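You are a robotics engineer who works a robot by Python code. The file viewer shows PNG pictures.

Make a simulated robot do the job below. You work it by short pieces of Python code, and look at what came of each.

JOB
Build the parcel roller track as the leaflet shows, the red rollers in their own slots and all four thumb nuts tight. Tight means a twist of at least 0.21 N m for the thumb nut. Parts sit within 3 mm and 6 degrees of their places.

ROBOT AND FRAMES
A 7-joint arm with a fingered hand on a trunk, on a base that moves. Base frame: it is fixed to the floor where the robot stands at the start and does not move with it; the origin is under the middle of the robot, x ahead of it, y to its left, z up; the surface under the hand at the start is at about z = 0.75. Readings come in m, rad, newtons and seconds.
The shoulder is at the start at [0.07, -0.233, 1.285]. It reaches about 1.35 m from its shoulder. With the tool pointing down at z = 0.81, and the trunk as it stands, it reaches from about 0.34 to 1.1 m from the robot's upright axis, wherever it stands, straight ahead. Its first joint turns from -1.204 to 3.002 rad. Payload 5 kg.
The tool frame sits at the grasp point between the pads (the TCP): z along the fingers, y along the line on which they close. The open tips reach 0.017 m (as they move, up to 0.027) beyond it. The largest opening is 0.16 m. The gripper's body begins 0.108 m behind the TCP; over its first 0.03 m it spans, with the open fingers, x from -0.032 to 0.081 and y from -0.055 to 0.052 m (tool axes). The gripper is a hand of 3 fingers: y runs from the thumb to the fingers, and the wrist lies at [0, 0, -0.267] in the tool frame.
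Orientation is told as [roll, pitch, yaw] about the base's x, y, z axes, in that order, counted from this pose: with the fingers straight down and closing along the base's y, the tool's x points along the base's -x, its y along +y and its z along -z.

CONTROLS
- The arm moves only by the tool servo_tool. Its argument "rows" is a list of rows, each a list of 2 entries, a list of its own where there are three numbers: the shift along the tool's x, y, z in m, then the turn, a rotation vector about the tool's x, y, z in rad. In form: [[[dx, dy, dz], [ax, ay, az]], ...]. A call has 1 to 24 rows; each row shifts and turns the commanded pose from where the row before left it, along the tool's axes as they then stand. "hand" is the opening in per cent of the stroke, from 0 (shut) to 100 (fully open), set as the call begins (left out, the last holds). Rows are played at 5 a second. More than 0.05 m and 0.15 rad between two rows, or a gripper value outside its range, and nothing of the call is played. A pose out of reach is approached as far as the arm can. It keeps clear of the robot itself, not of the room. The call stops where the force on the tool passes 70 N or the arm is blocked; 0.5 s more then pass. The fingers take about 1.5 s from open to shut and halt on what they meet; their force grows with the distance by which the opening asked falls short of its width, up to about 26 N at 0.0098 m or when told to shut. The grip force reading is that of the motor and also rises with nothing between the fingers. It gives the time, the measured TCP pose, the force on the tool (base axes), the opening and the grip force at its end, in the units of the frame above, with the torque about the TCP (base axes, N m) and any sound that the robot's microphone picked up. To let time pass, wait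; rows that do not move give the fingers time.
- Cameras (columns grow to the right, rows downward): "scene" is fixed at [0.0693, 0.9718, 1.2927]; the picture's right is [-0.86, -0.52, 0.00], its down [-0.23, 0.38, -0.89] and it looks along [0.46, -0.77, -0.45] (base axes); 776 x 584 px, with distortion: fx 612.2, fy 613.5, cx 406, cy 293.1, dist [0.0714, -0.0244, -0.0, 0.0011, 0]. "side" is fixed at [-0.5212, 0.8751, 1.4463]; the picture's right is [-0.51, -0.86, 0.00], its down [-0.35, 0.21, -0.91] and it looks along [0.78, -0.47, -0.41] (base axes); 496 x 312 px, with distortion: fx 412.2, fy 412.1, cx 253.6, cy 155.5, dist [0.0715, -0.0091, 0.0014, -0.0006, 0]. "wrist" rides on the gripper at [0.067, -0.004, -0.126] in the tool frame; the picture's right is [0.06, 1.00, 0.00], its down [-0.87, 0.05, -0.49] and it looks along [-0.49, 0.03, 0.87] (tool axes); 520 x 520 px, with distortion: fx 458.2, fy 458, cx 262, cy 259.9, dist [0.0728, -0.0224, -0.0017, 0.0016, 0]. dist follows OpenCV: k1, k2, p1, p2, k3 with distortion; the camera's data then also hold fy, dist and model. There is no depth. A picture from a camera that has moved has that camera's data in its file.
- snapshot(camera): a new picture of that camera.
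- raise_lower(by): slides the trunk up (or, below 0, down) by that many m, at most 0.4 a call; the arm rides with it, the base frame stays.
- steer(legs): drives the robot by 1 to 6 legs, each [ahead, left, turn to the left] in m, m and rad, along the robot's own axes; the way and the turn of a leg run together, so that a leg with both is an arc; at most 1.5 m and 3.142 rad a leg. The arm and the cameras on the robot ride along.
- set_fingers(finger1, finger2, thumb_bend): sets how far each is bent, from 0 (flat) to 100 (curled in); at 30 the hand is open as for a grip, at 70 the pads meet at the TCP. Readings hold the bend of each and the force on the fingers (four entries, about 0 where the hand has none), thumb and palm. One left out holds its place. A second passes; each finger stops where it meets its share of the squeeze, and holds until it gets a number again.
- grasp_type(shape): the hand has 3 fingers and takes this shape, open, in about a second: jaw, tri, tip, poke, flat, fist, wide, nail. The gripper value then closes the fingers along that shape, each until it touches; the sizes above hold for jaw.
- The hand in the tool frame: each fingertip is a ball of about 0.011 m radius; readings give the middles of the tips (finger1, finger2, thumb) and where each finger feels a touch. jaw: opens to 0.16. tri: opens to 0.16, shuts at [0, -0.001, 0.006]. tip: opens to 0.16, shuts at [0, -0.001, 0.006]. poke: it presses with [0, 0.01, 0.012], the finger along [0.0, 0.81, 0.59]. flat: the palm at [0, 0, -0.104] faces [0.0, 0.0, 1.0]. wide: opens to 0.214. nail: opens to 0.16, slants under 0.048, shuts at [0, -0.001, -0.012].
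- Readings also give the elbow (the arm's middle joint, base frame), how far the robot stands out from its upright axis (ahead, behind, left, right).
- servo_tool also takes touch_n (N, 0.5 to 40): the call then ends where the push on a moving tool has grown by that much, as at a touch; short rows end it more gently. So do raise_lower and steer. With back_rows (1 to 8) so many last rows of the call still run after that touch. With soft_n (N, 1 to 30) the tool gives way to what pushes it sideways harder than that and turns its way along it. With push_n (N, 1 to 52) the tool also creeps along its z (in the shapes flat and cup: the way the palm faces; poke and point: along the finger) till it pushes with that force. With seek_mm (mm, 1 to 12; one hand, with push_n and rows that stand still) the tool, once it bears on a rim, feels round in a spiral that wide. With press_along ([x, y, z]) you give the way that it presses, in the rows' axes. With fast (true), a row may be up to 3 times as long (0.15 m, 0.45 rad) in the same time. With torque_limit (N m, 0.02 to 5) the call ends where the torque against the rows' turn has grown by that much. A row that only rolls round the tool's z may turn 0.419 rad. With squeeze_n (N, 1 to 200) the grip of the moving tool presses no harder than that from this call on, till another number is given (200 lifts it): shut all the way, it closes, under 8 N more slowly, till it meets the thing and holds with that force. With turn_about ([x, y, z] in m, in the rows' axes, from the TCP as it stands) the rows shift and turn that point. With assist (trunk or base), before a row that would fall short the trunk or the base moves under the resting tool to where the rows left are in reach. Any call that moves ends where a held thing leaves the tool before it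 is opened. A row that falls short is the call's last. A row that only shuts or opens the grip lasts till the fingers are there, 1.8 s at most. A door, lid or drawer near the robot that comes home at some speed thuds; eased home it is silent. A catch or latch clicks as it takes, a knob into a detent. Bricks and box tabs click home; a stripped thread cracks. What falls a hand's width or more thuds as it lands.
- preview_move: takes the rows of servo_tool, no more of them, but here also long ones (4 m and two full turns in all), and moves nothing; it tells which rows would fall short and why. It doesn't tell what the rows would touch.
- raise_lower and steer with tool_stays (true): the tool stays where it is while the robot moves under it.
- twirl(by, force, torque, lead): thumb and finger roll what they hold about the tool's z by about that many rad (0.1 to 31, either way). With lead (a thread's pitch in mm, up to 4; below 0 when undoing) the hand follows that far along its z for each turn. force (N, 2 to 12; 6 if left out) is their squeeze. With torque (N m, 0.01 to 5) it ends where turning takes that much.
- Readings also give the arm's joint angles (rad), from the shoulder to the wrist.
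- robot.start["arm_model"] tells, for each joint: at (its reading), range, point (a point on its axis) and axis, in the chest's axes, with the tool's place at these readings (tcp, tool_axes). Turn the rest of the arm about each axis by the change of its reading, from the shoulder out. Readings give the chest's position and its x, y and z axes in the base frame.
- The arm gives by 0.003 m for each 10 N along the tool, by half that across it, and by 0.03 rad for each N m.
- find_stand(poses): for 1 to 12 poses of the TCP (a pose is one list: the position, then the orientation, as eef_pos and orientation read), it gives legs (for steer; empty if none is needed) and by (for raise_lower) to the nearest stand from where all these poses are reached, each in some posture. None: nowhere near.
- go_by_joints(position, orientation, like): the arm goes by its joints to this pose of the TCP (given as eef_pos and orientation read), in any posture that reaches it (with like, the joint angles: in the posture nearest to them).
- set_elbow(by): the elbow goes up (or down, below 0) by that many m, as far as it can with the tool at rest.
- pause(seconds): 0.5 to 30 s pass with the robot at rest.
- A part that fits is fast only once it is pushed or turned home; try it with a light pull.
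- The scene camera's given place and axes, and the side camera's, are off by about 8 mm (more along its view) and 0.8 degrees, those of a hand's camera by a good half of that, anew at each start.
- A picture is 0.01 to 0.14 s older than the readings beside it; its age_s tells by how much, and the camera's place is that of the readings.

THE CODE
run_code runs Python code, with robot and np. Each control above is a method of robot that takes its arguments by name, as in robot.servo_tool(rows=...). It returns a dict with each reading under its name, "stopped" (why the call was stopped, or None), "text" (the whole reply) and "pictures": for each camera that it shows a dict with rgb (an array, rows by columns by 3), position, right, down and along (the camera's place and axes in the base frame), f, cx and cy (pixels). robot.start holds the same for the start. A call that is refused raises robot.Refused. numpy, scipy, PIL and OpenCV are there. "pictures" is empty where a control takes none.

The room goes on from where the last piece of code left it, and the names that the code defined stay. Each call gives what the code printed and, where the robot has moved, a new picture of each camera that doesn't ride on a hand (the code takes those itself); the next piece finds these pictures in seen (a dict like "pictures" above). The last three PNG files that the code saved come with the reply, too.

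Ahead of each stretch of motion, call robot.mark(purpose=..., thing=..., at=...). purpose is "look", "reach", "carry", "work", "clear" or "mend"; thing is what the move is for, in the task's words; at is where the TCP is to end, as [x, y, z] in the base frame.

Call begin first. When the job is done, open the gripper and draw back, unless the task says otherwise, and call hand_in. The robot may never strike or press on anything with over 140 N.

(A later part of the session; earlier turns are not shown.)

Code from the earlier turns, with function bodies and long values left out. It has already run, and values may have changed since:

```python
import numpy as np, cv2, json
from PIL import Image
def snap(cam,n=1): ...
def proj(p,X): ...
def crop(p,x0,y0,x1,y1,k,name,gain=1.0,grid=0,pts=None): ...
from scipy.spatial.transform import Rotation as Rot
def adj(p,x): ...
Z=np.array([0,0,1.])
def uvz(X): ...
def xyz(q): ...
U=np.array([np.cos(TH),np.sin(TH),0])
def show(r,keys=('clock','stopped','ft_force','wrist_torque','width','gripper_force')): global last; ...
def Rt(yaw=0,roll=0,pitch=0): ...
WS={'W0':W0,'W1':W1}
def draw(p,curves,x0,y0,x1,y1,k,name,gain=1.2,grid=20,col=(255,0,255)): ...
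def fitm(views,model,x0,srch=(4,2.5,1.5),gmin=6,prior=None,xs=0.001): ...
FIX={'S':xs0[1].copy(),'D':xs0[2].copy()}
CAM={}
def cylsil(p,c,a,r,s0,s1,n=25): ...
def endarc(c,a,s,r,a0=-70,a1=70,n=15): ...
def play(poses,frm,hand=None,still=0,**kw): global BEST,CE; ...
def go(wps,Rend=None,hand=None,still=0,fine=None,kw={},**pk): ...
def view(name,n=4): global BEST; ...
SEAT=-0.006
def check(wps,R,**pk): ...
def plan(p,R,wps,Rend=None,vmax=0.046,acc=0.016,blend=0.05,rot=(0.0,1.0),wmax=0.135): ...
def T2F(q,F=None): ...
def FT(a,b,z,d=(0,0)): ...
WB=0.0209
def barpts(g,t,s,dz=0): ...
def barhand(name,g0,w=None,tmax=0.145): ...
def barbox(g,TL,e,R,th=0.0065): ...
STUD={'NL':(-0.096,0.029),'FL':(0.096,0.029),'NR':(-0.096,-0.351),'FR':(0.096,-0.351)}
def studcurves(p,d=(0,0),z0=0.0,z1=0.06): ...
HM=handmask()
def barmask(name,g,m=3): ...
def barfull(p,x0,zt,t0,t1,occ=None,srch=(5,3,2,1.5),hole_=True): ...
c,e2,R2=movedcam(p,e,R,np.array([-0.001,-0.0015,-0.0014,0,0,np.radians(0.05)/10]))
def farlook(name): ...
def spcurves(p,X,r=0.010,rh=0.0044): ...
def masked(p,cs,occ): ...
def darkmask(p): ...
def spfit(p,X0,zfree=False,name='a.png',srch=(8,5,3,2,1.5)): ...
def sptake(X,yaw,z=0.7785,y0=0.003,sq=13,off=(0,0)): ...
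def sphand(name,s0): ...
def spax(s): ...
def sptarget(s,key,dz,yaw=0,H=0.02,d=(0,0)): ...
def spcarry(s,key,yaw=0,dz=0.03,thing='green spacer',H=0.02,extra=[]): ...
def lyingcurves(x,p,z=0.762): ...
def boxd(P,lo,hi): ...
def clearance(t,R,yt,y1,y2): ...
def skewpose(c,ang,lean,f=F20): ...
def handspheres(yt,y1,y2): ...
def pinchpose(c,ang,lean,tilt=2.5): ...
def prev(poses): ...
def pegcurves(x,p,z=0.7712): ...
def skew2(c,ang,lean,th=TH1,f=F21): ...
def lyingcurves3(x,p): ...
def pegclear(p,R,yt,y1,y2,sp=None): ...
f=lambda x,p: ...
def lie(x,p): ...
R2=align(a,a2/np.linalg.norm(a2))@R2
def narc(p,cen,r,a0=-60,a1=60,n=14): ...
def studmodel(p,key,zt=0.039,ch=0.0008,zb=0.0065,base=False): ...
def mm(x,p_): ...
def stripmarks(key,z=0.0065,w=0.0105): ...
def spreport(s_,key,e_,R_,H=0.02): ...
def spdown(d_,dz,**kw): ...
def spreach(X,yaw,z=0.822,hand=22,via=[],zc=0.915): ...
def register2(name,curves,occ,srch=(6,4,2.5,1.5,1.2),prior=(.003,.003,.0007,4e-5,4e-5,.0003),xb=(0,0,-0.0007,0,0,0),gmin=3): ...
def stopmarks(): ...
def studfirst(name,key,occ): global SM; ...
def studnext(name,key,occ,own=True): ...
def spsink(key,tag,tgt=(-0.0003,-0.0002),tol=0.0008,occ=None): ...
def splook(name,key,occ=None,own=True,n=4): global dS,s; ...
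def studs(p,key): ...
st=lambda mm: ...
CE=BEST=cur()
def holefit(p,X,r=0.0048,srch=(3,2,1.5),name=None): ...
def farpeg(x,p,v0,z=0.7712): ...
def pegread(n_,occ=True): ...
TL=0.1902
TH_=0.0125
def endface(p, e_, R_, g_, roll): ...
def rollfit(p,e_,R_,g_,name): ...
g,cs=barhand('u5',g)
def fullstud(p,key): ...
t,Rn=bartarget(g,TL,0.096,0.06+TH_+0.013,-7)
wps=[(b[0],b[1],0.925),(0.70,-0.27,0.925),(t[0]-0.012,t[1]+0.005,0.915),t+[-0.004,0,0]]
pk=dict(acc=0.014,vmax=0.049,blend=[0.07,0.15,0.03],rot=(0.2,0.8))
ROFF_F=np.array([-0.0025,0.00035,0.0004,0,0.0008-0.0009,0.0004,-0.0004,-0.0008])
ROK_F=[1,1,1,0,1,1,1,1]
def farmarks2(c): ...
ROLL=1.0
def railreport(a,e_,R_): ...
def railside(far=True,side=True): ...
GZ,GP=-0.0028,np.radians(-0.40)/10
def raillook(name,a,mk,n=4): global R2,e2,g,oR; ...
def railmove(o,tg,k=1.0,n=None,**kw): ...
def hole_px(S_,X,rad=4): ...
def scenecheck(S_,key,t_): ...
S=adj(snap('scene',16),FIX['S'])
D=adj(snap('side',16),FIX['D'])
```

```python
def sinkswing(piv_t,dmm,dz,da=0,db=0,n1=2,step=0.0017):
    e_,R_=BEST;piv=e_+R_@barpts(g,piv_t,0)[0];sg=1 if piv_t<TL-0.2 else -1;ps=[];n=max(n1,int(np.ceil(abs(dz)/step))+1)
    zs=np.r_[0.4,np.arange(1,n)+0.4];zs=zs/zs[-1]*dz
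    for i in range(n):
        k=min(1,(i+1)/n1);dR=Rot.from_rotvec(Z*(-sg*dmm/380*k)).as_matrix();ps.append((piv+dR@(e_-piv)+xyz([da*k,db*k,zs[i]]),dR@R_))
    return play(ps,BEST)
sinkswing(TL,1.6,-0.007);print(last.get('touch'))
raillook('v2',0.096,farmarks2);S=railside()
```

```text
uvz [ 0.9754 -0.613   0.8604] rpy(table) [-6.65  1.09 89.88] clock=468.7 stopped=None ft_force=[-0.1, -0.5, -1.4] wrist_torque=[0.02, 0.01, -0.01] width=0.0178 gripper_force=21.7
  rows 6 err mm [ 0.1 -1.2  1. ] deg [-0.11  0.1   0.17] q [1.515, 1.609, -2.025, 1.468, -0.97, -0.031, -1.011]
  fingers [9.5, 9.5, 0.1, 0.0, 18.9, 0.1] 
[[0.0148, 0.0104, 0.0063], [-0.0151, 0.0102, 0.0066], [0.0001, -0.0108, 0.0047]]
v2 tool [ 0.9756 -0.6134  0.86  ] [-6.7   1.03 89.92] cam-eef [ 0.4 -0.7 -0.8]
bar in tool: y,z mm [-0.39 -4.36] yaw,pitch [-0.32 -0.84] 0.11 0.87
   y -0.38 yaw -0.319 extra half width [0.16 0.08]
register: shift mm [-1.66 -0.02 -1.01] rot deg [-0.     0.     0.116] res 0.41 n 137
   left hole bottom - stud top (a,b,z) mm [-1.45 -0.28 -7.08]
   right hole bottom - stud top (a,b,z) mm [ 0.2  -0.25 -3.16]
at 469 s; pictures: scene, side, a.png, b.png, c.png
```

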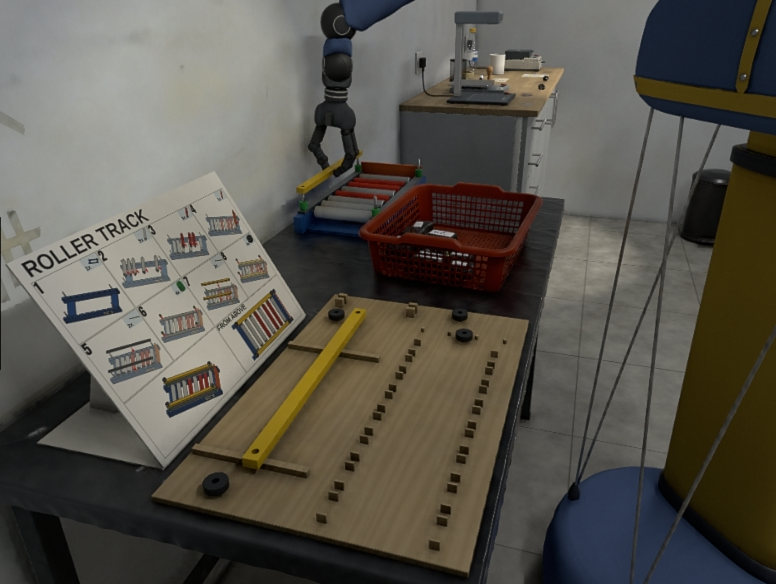

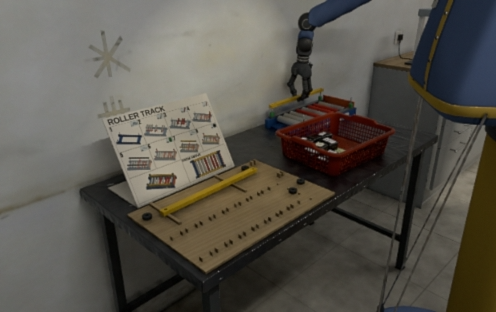

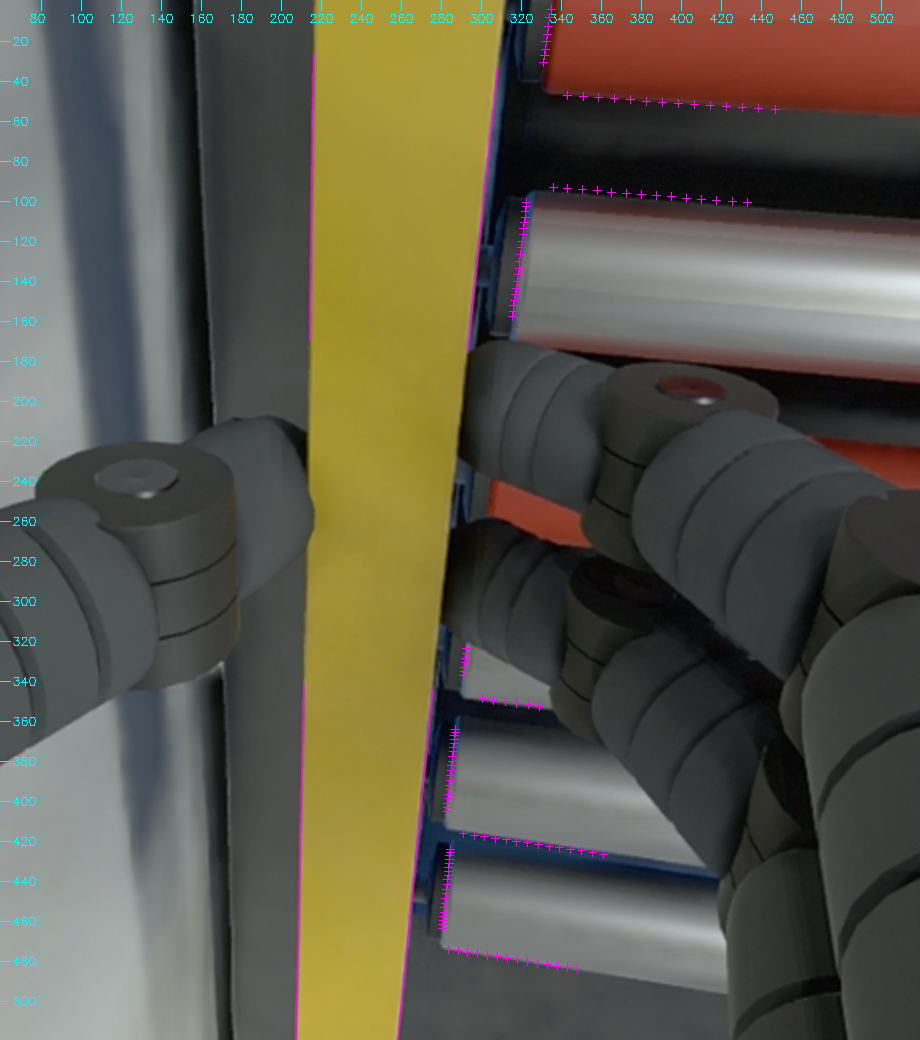

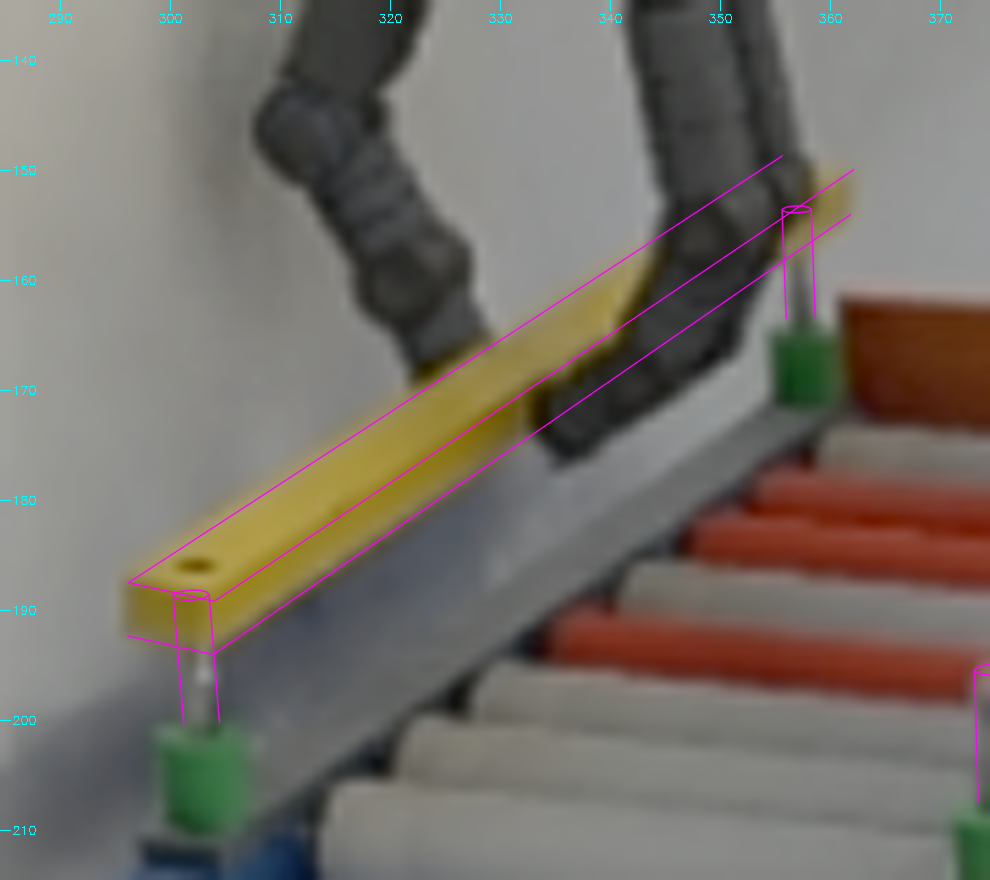

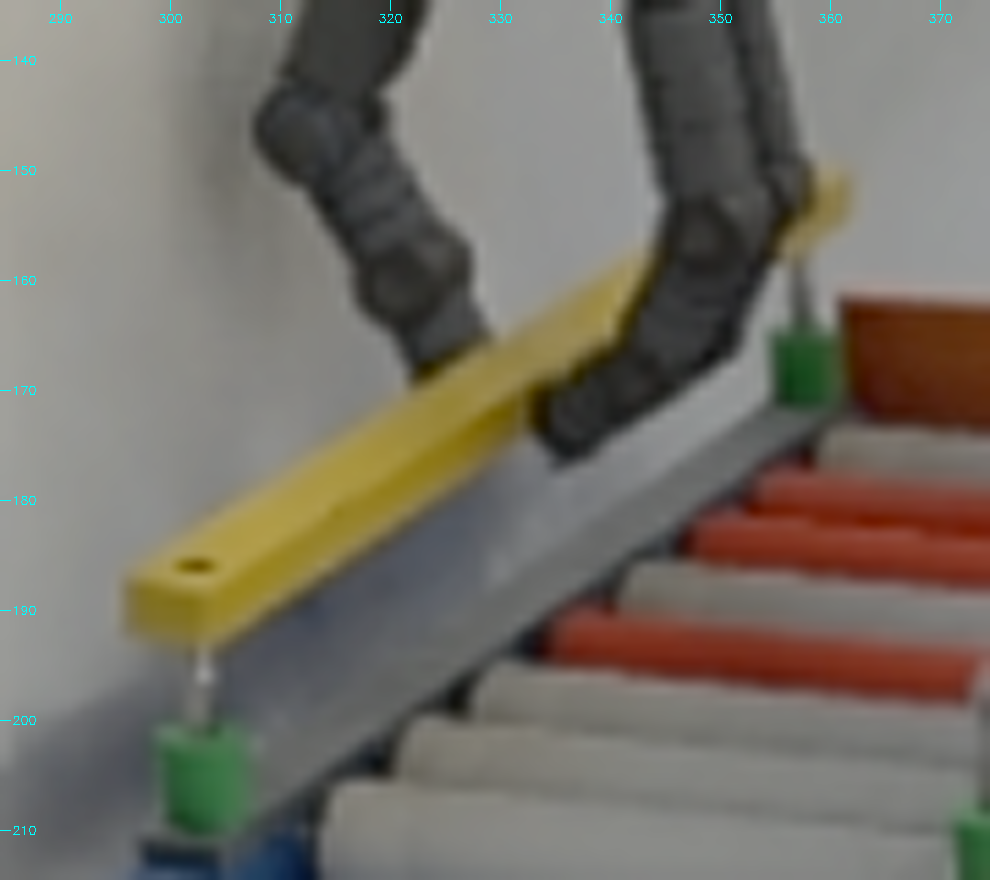

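```python
b=uvz(BEST[0]);robot.mark(purpose='carry',thing='yellow rail',at=list(xyz(b-[0,0,0.027])))
r=play([(xyz(b+[0.0004*k/6,0,-0.0255*k/6]),BEST[1]) for k in range(1,7)],BEST,touch_n=12,squeeze_n=10);print(last.get('touch'))
raillook('v3',0.096,farmarks2);S=railside()
```

```text
uvz [ 0.9748 -0.6152  0.8392] rpy(table) [-6.65  1.09 89.88] clock=470.4 stopped=None ft_force=[-0.4, -1.1, 11.0] wrist_torque=[-0.07, 0.04, -0.05] width=0.0187 gripper_force=10.0
  rows 6 err mm [-1.1 -1.8  4.7] deg [-0.06  0.05 -0.05] q [1.477, 1.585, -2.046, 1.445, -0.915, -0.016, -0.998]
  fingers [6.8, 4.7, 0.0, 0.1, 10.4, 0.0] 
[[0.0154, 0.0091, 0.0059], [-0.0147, 0.0082, 0.0053], [-0.0001, -0.0124, 0.0046]]
v3 tool [ 0.9746 -0.6141  0.8396] [-6.71  1.11 89.88] cam-eef [-0.5  2.2  0.8]
bar in tool: y,z mm [ -1.7  -10.17] yaw,pitch [-0.55  3.88] 0.15 0.91
   y -2.15 yaw -0.264 extra half width [ 0.18 -0.3 ]
register: shift mm [-0.8   1.01 -0.9 ] rot deg [0.001 0.    0.096] res 0.4 n 142
   left hole bottom - stud top (a,b,z) mm [  0.2    0.05 -27.47]
   right hole bottom - stud top (a,b,z) mm [  1.8    0.08 -22.94]
at 470 s; pictures: scene, side, a.png, b.png, c.png
```

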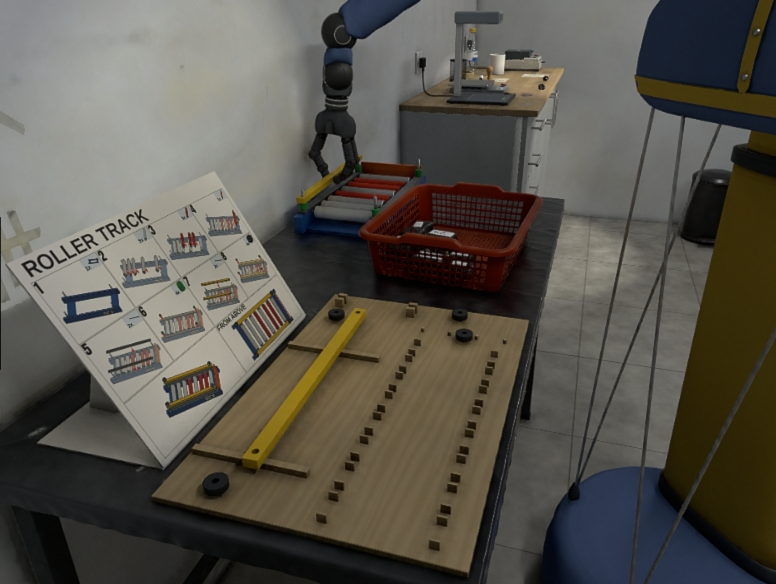

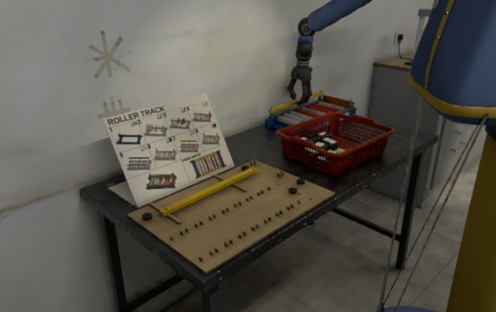

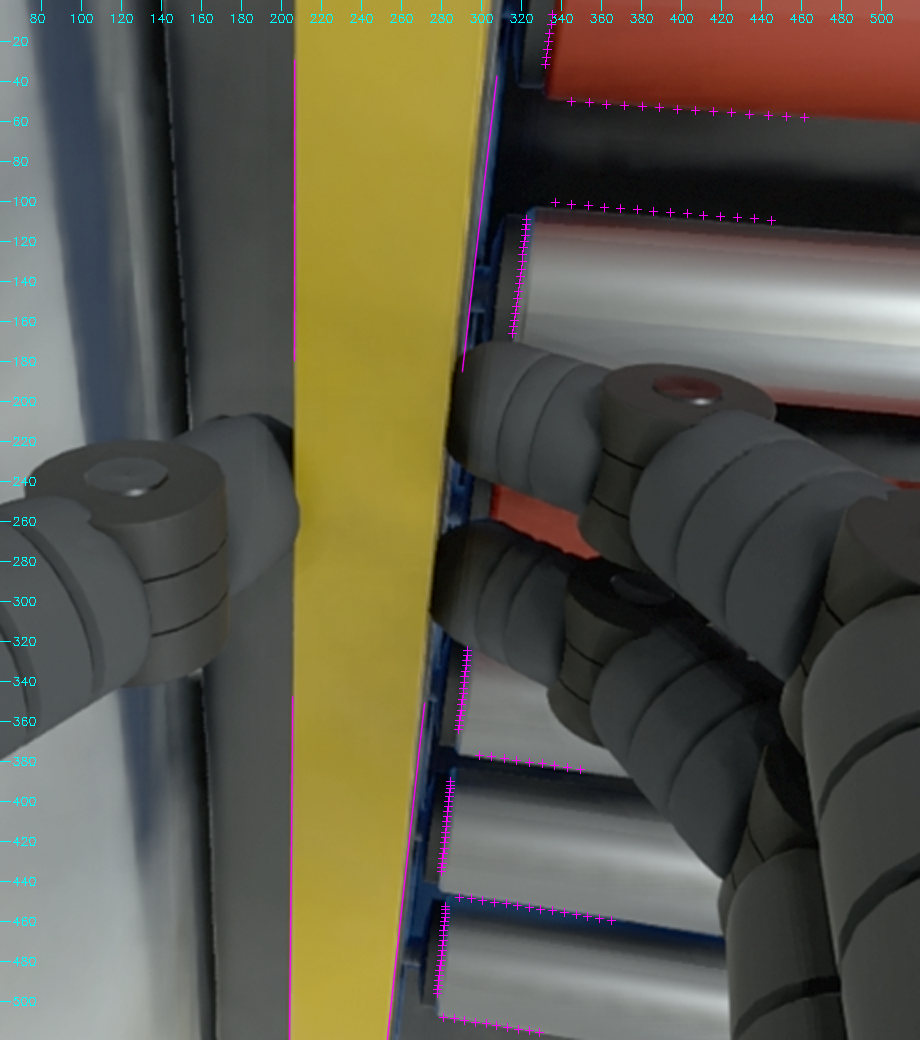

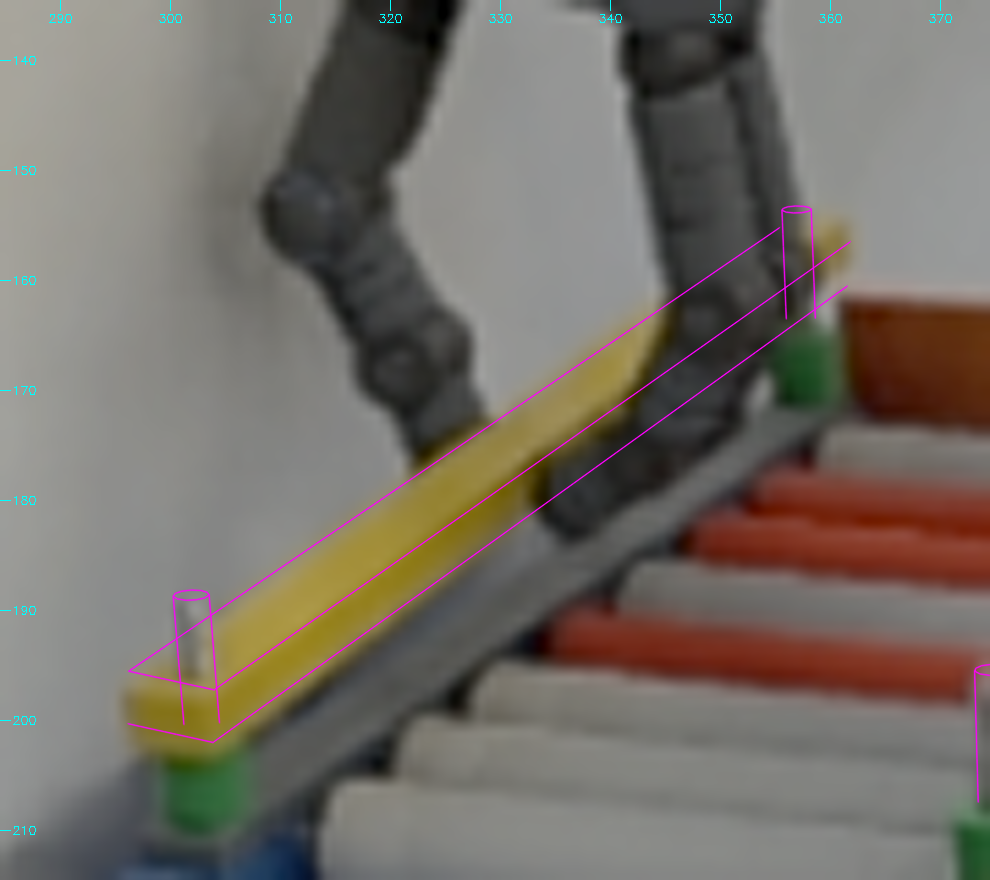

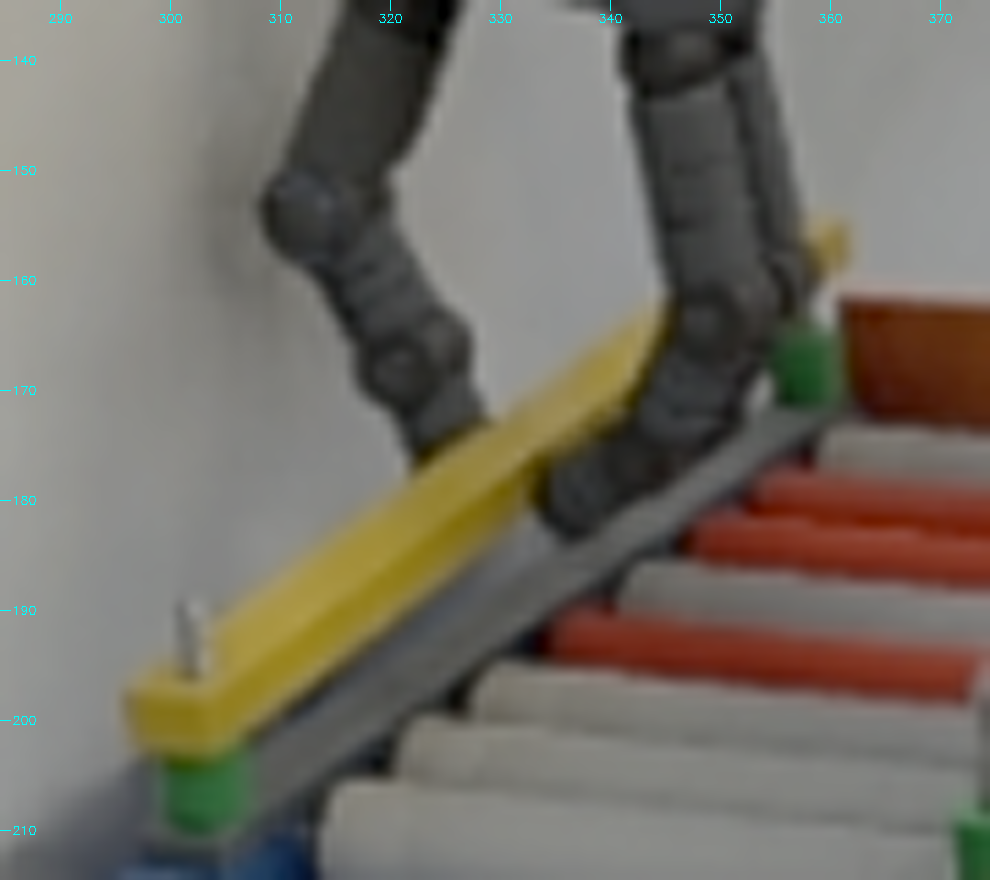

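```python
robot.mark(purpose='clear',thing='yellow rail',at=list(BEST[0]+0.002*Z))
play([(BEST[0]+xyz([-0.0003,0,0.001]),BEST[1])],BEST,16,3,squeeze_n=22);print(last.get('touch'),last['fingertips'])
c=view('v4');Image.fromarray(c['rgb']).resize((1040,1040),Image.BICUBIC).save('a.png')
def railmodel(a,zb=0.0265,th=0.0125):
    o=[np.linspace(FT(a+s_*WB/2,0.0445,zb+z_),FT(a+s_*WB/2,-0.3665,zb+z_),20) for s_,z_ in((1,th),(-1,th),(-1,0))]
    return o+[np.linspace(FT(a-WB/2,0.0445,zb+z_),FT(a+WB/2,0.0445,zb+z_),5) for z_ in(0,th)]
S=adj(snap('scene',12),FIX['S']);draw(S,[proj(S,k) for k in railmodel(0.096)],285,135,375,215,11,'b.png',1.6,10)
D=adj(snap('side',12),FIX['D']);draw(D,[proj(D,k) for k in railmodel(0.096)],260,72,340,122,13,'c.png',1.6,10)
```

```text
uvz [ 0.9749 -0.6139  0.8352] rpy(table) [-6.65  0.97 89.99] clock=471.6 stopped=None ft_force=[0.9, -0.7, 0.5] wrist_torque=[0.01, 0.02, 0.02] width=0.0243 gripper_force=0.2
  rows 4 err mm [ 0.6  0.1 -5.4] deg [0.14 0.06 0.11] q [1.475, 1.583, -2.049, 1.447, -0.909, -0.016, -0.998]
  fingers [0.1, 0.0, 0.0, 0.1, 0.0, 0.0] 
None [[0.0148, 0.0218, 0.0061], [-0.0149, 0.0221, 0.0061], [-0.0001, -0.0251, 0.0049]]
v4 tool [ 0.9749 -0.6133  0.8351] [-6.63  1.   89.99] cam-eef [-0.   1.3 -0.2]
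at 472 s; pictures: scene, side, a.png, b.png, c.png
```

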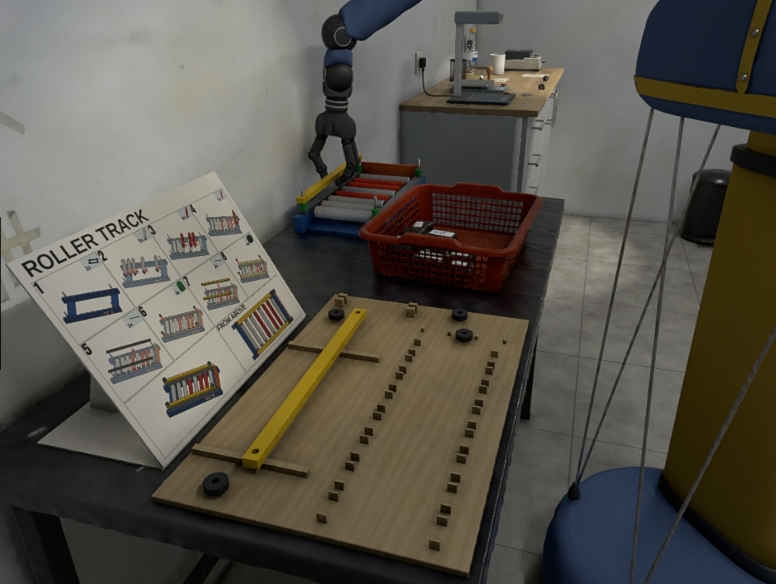

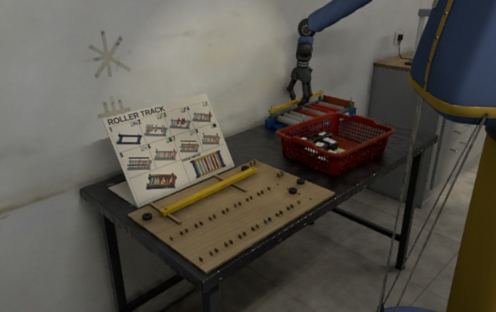

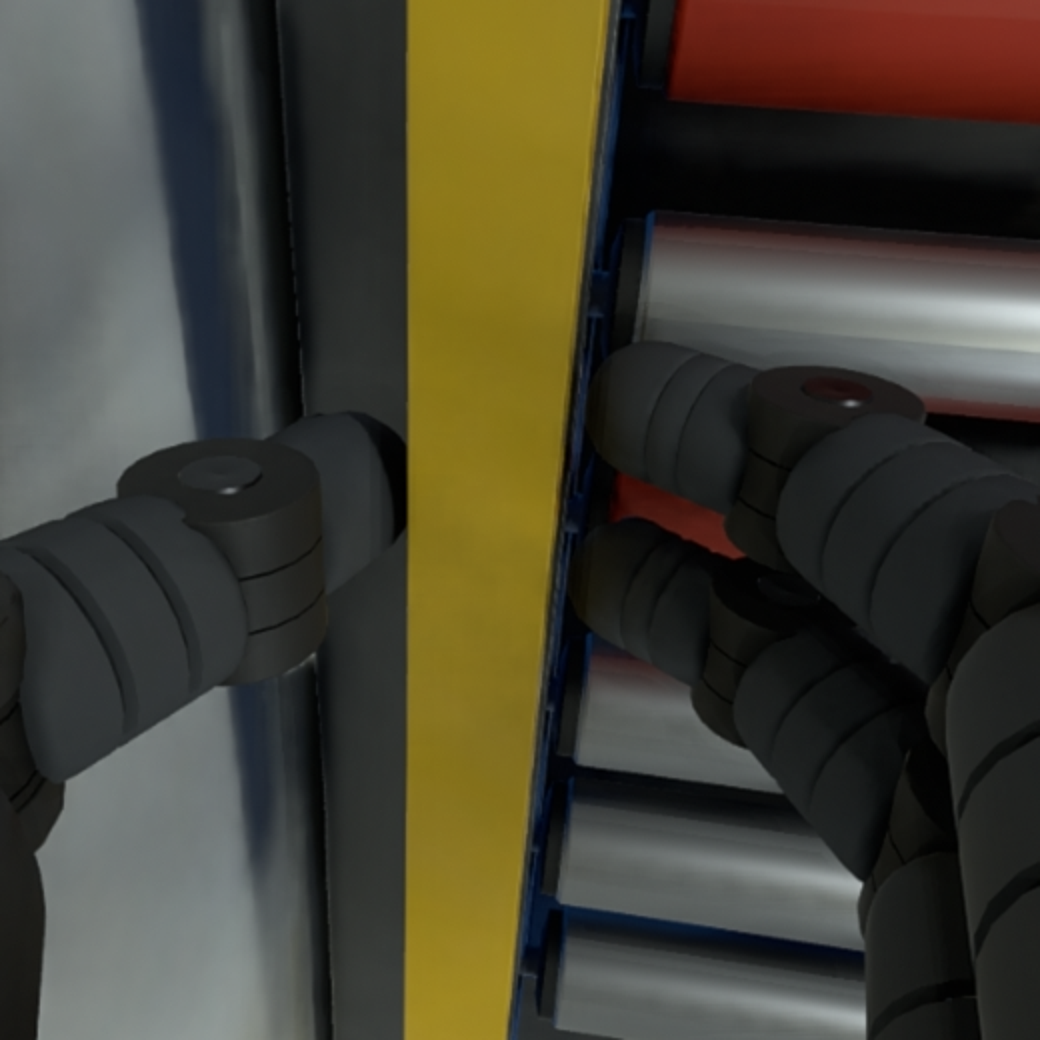

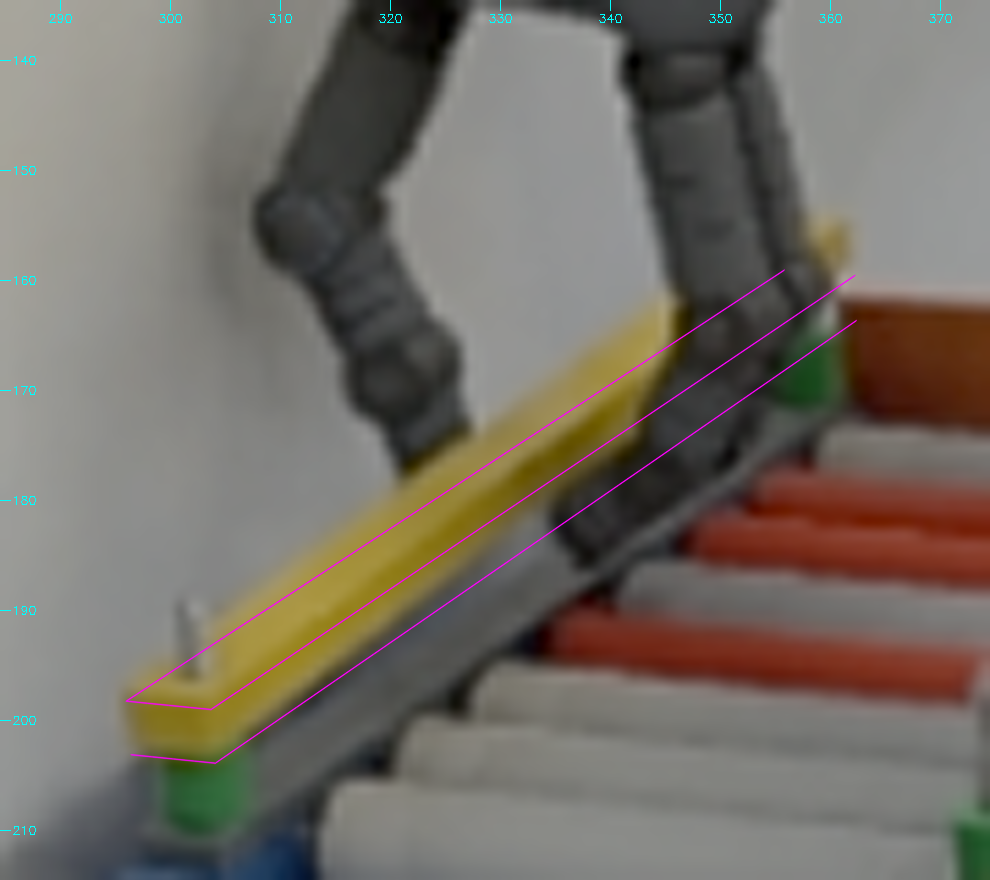

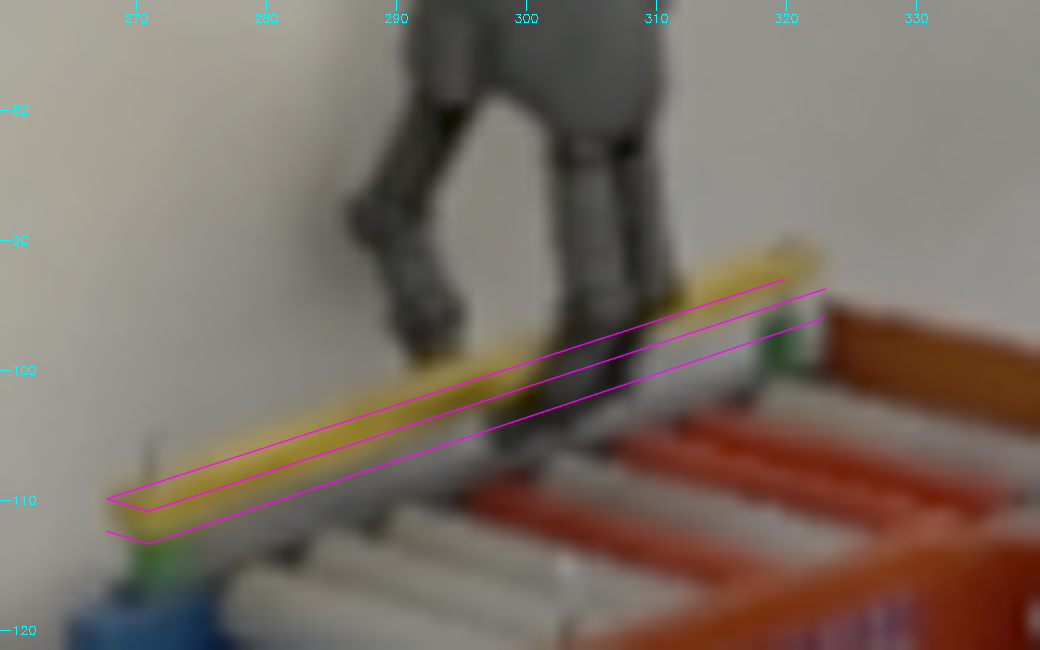

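```python
def railfree(name,a,mk,zl,zr,x0=(0,0),side=(-1,1)):
    c_,e_,R_,pts=register2(name,mk(CAM[name]),HM|barmask(name,g,12),prior=(.003,.003,.0007,4e-5,4e-5,.0001))
    def f_(x,p):
        L=np.array([a+x[0],0.029,0.06+zl+TH_]);Rr=np.array([a+x[1],-0.351,0.06+zr+TH_]);o=[]
        for s_ in side:
            for t0,t1 in((0.13,0.41),(0.57,0.66)):o.append(np.array([FT(*(L+(Rr-L)*k+[s_*(WB/2+x[2]),0,0])) for k in np.linspace(t0,t1,40)]))
        return o
    x,er,fr=fitm(c_,f_,[*x0,0],(5,3,2,1.5),gmin=3,prior=[.01,.01,.0003]);print('left a, right a, extra half width mm',np.round(x*1000,2),round(er,2),round(fr,2))
    draw(c_,[proj(c_,k) for k in f_(x,c_)]+[[k] for k in pts],140,0,420,520,2,'a.png',1.5);return x,e_,R_
x,e_,R_=railfree('v4',0.096,farmarks2,-0.0325,-0.0185,(0,0.0015))
print('tips (a,b,z rel. rail line)',np.round(1000*(np.array([T2F(uvz(e_+R_@k)) for k in np.array(last['fingertips'])])-[0.096,-0.161,0.06-0.0255]),1))
crop(CAM['v4'],180,200,320,320,7,'b.png',1.8,10)
```

```text
register: shift mm [-1.25  0.3  -0.43] rot deg [0.003 0.001 0.084] res 0.39 n 137
left a, right a, extra half width mm [-0.35  0.14  0.38] 0.1 0.91
tips (a,b,z rel. rail line) [[-23.  -15.1  -2.6]
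 [-23.5  14.6  -3.2]
 [ 23.3   0.4   3.7]]
at 472 s; pictures: a.png, b.png
```

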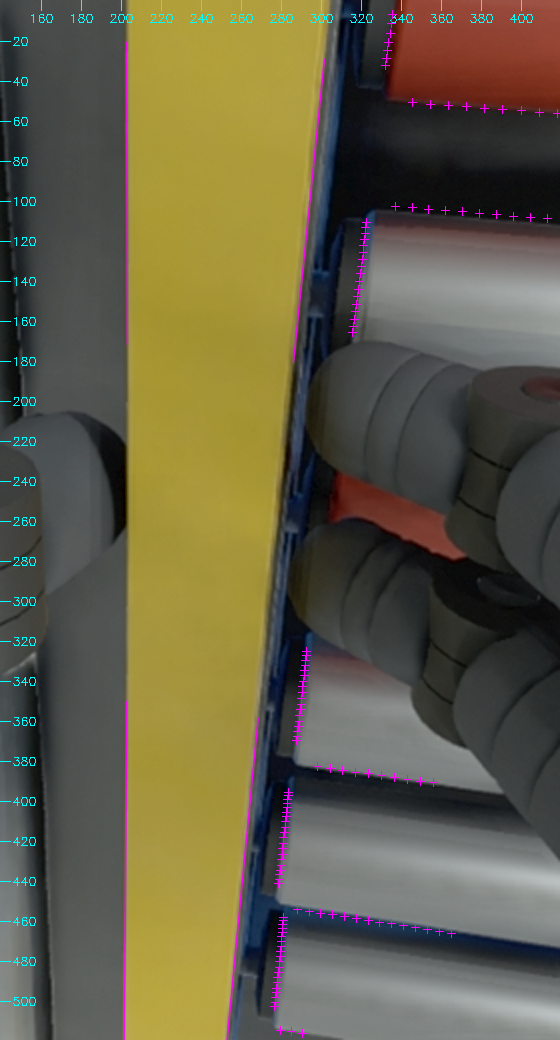

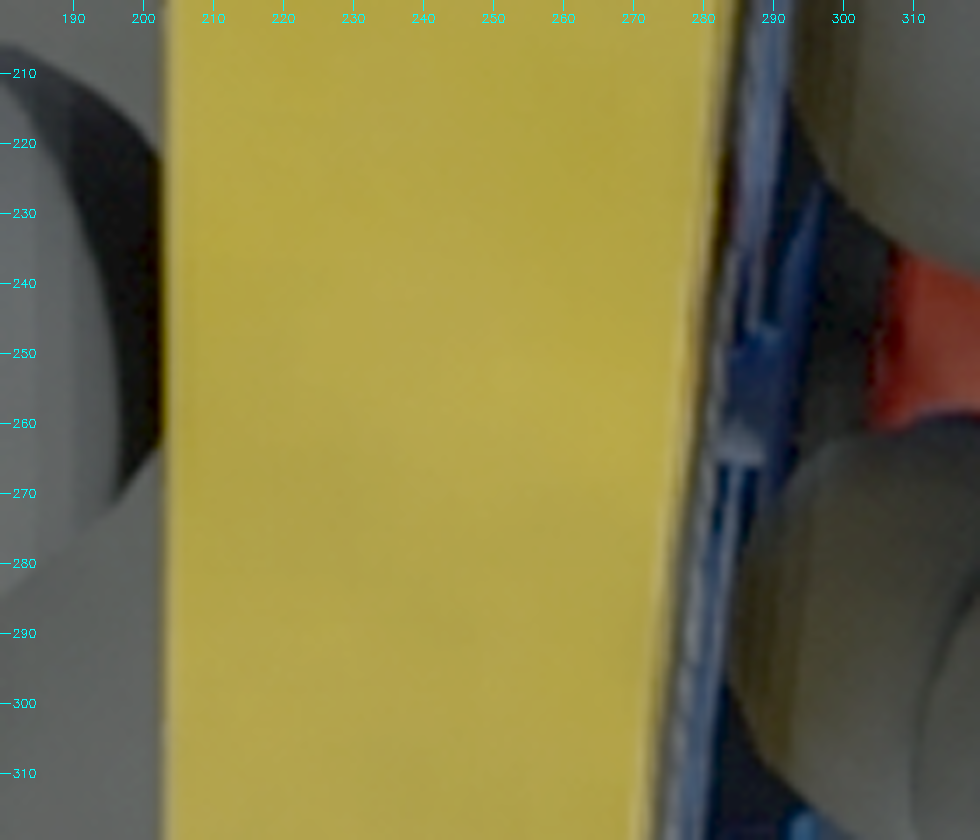

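```python
b=uvz(BEST[0]);robot.mark(purpose='mend',thing='yellow rail',at=list(xyz(b+[0,0,-0.003])))
play([(xyz(b+np.array([du,0,dz_])*1e-3),BEST[1]) for du,dz_ in((-1.2,-0.2),(-2.2,-0.8),(-3.0,-1.6),(-3.6,-2.4),(-3.6,-3),(-1.8,-3),(-0.2,-3))],BEST);print(last.get('touch'),last['fingertips'])
c=view('v5');Image.fromarray(c['rgb']).resize((1040,1040),Image.BICUBIC).save('a.png')
S=adj(snap('scene',12),FIX['S']);draw(S,[proj(S,k) for k in railmodel(0.096)],285,135,375,215,11,'b.png',1.6,10)
D=adj(snap('side',12),FIX['D']);draw(D,[proj(D,k) for k in railmodel(0.096)],260,72,340,122,13,'c.png',1.6,10)
```

```text
uvz [ 0.976  -0.6134  0.833 ] rpy(table) [-6.65  0.97 89.99] clock=473.4 stopped=None ft_force=[0.8, -0.4, 0.3] wrist_torque=[-0.03, 0.02, -0.02] width=0.0248 gripper_force=0.1
  rows 7 err mm [ 1.3 -0.1  0.9] deg [ 0.03 -0.01  0.01] q [1.466, 1.581, -2.049, 1.443, -0.902, -0.014, -0.997]
  fingers [0.0, 0.0, 0.0, 0.0, 0.1, 0.0] 
None [[0.0148, 0.0218, 0.0061], [-0.0151, 0.0237, 0.0058], [-0.0001, -0.0251, 0.0049]]
v5 tool [ 0.9752 -0.6133  0.8326] [-6.69  1.02 89.99] cam-eef [-1.6  0.2 -0.8]
at 473 s; pictures: scene, side, a.png, b.png, c.png
```

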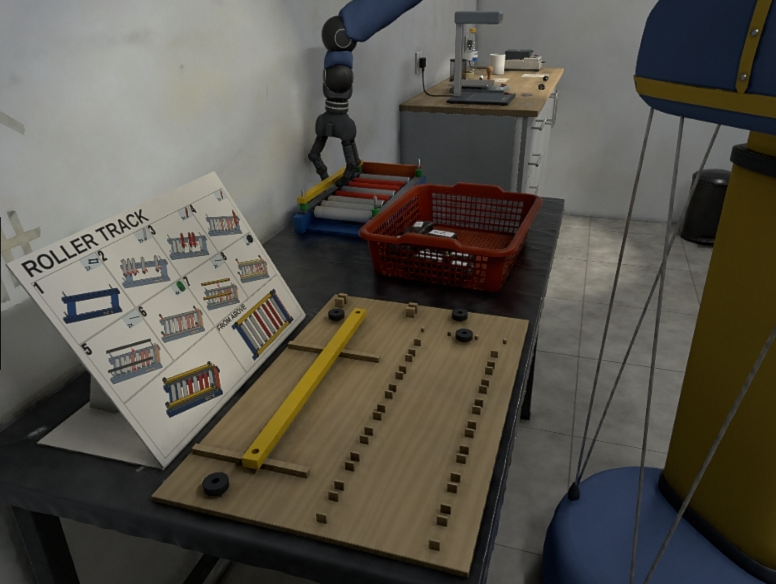

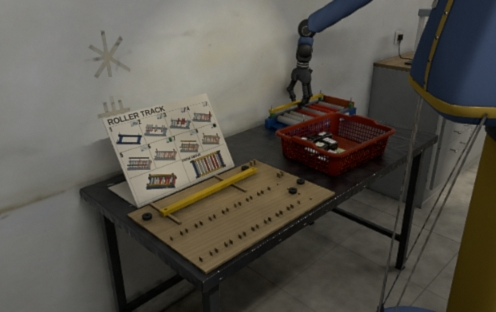

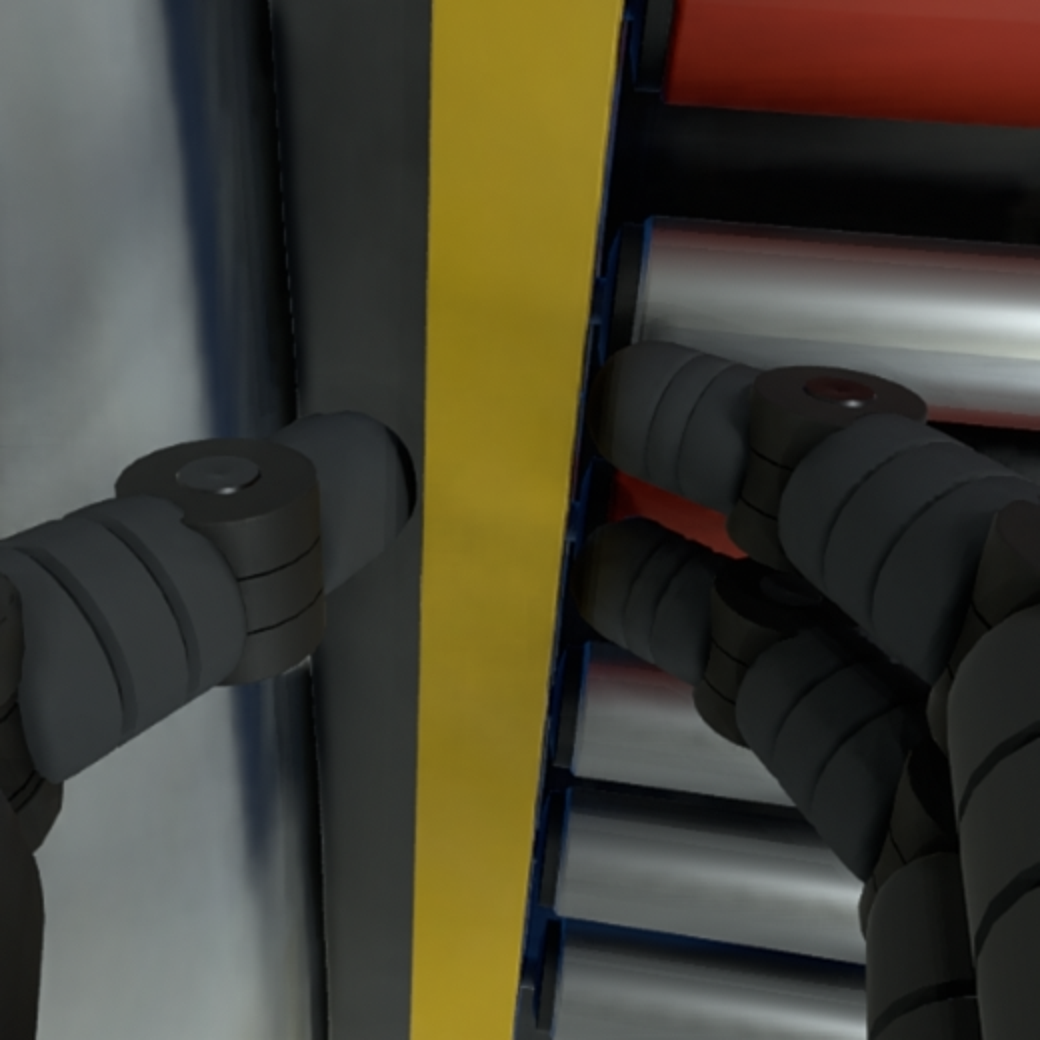

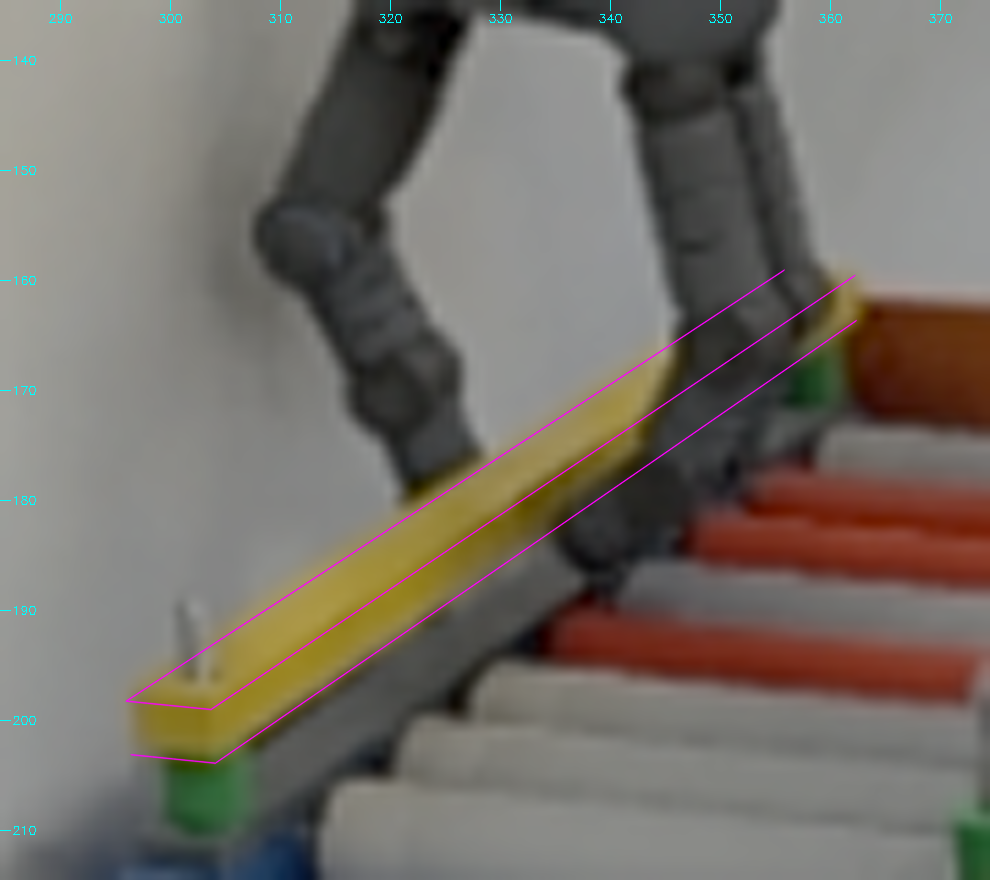

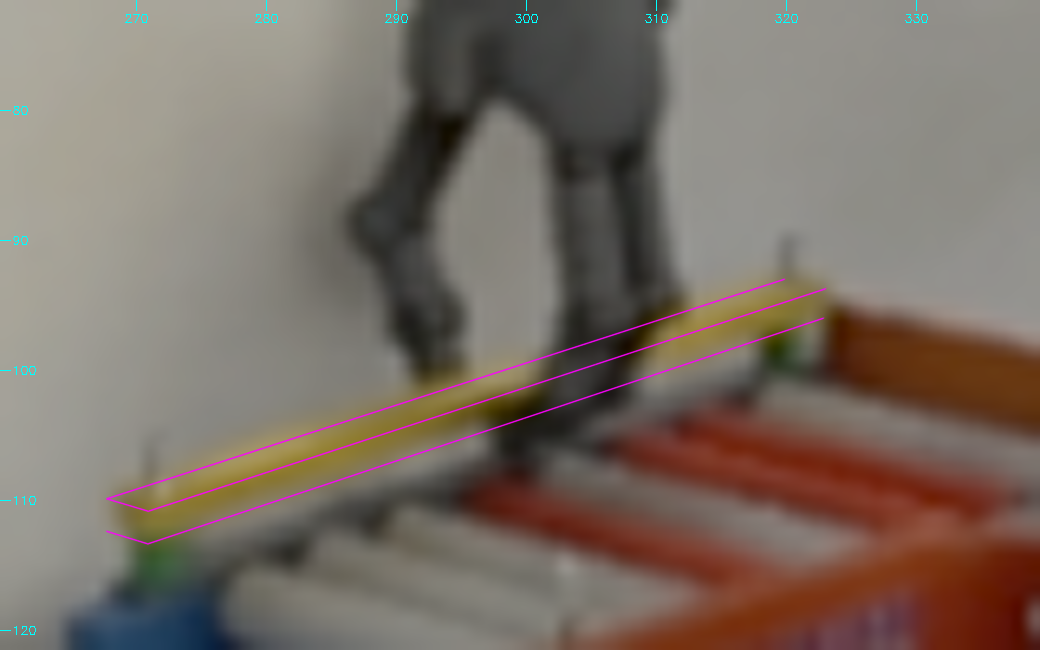

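```python
b=uvz(BEST[0]);Rn=Rt(91.1,3.3);t=np.array([0.6618,0.2131,0.832])
robot.mark(purpose='reach',thing='yellow rail',at=list(xyz([t[0],t[1],0.781])))
wps=[b+[-0.004,0,0.085],(0.72,-0.16,0.92),(t[0],t[1],0.91),t];pk=dict(acc=0.015,vmax=0.049,blend=[0.045,0.2,0.06],rot=(0.12,0.85))
ps=plan(*CE,[xyz(w) for w in wps],Rn,**pk);print(len(ps),np.round([uvz(P_) for P_,_ in ps[:6]],3).tolist())
if check(wps,Rn,**pk):
    go(wps,Rn,fine=False,**pk)
    c=view('w0');xB,cs=barfull(c,[0.6581,0.4031,0.0019],0.783,-0.06,0.18,srch=(8,5,3,2,1.5));draw(c,cs,0,0,520,520,2,'a.png',1.2);pegread('w0');print(holefit(c,[xB[0],xB[1],0.783]))
    S=adj(snap('scene',12),FIX['S']);draw(S,[proj(S,k) for k in railmodel(0.096,0.027,0.0135)],285,135,375,215,11,'b.png',1.6,10)
```

```text
24 [[0.975, -0.614, 0.844], [0.974, -0.613, 0.869], [0.966, -0.604, 0.906], [0.944, -0.564, 0.918], [0.921, -0.522, 0.918], [0.897, -0.48, 0.918]]
preview: every row is in reach
uvz [0.6651 0.2138 0.8315] rpy(table) [ 3.21 -0.17 90.8 ] clock=479.4 stopped=None ft_force=[-0.7, -0.7, 0.1] wrist_torque=[-0.02, -0.02, 0.03] width=0.0249 gripper_force=0.0
  rows 24 err mm [ 3.3  0.7 -0.5] deg [ 0.17 -0.09 -0.31] q [1.438, 0.452, -1.916, 1.562, -1.152, -0.068, 0.211]
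  fingers [0.0, 0.0, 0.1, 0.1, 0.0, 0.1] 
w0 tool [0.6649 0.2145 0.8319] [ 3.22 -0.15 90.8 ] cam-eef [-0.4  1.4  0.9]
left hole [0.6583 0.4046] yaw 1.18 w 21.03 0.08 1.0
w0 [nan, nan, nan, nan, nan, nan, nan, nan]
(array([0.6583, 0.4046, 0.783 ]), 48, 0.16)
at 479 s; pictures: scene, side, a.png, b.png
```

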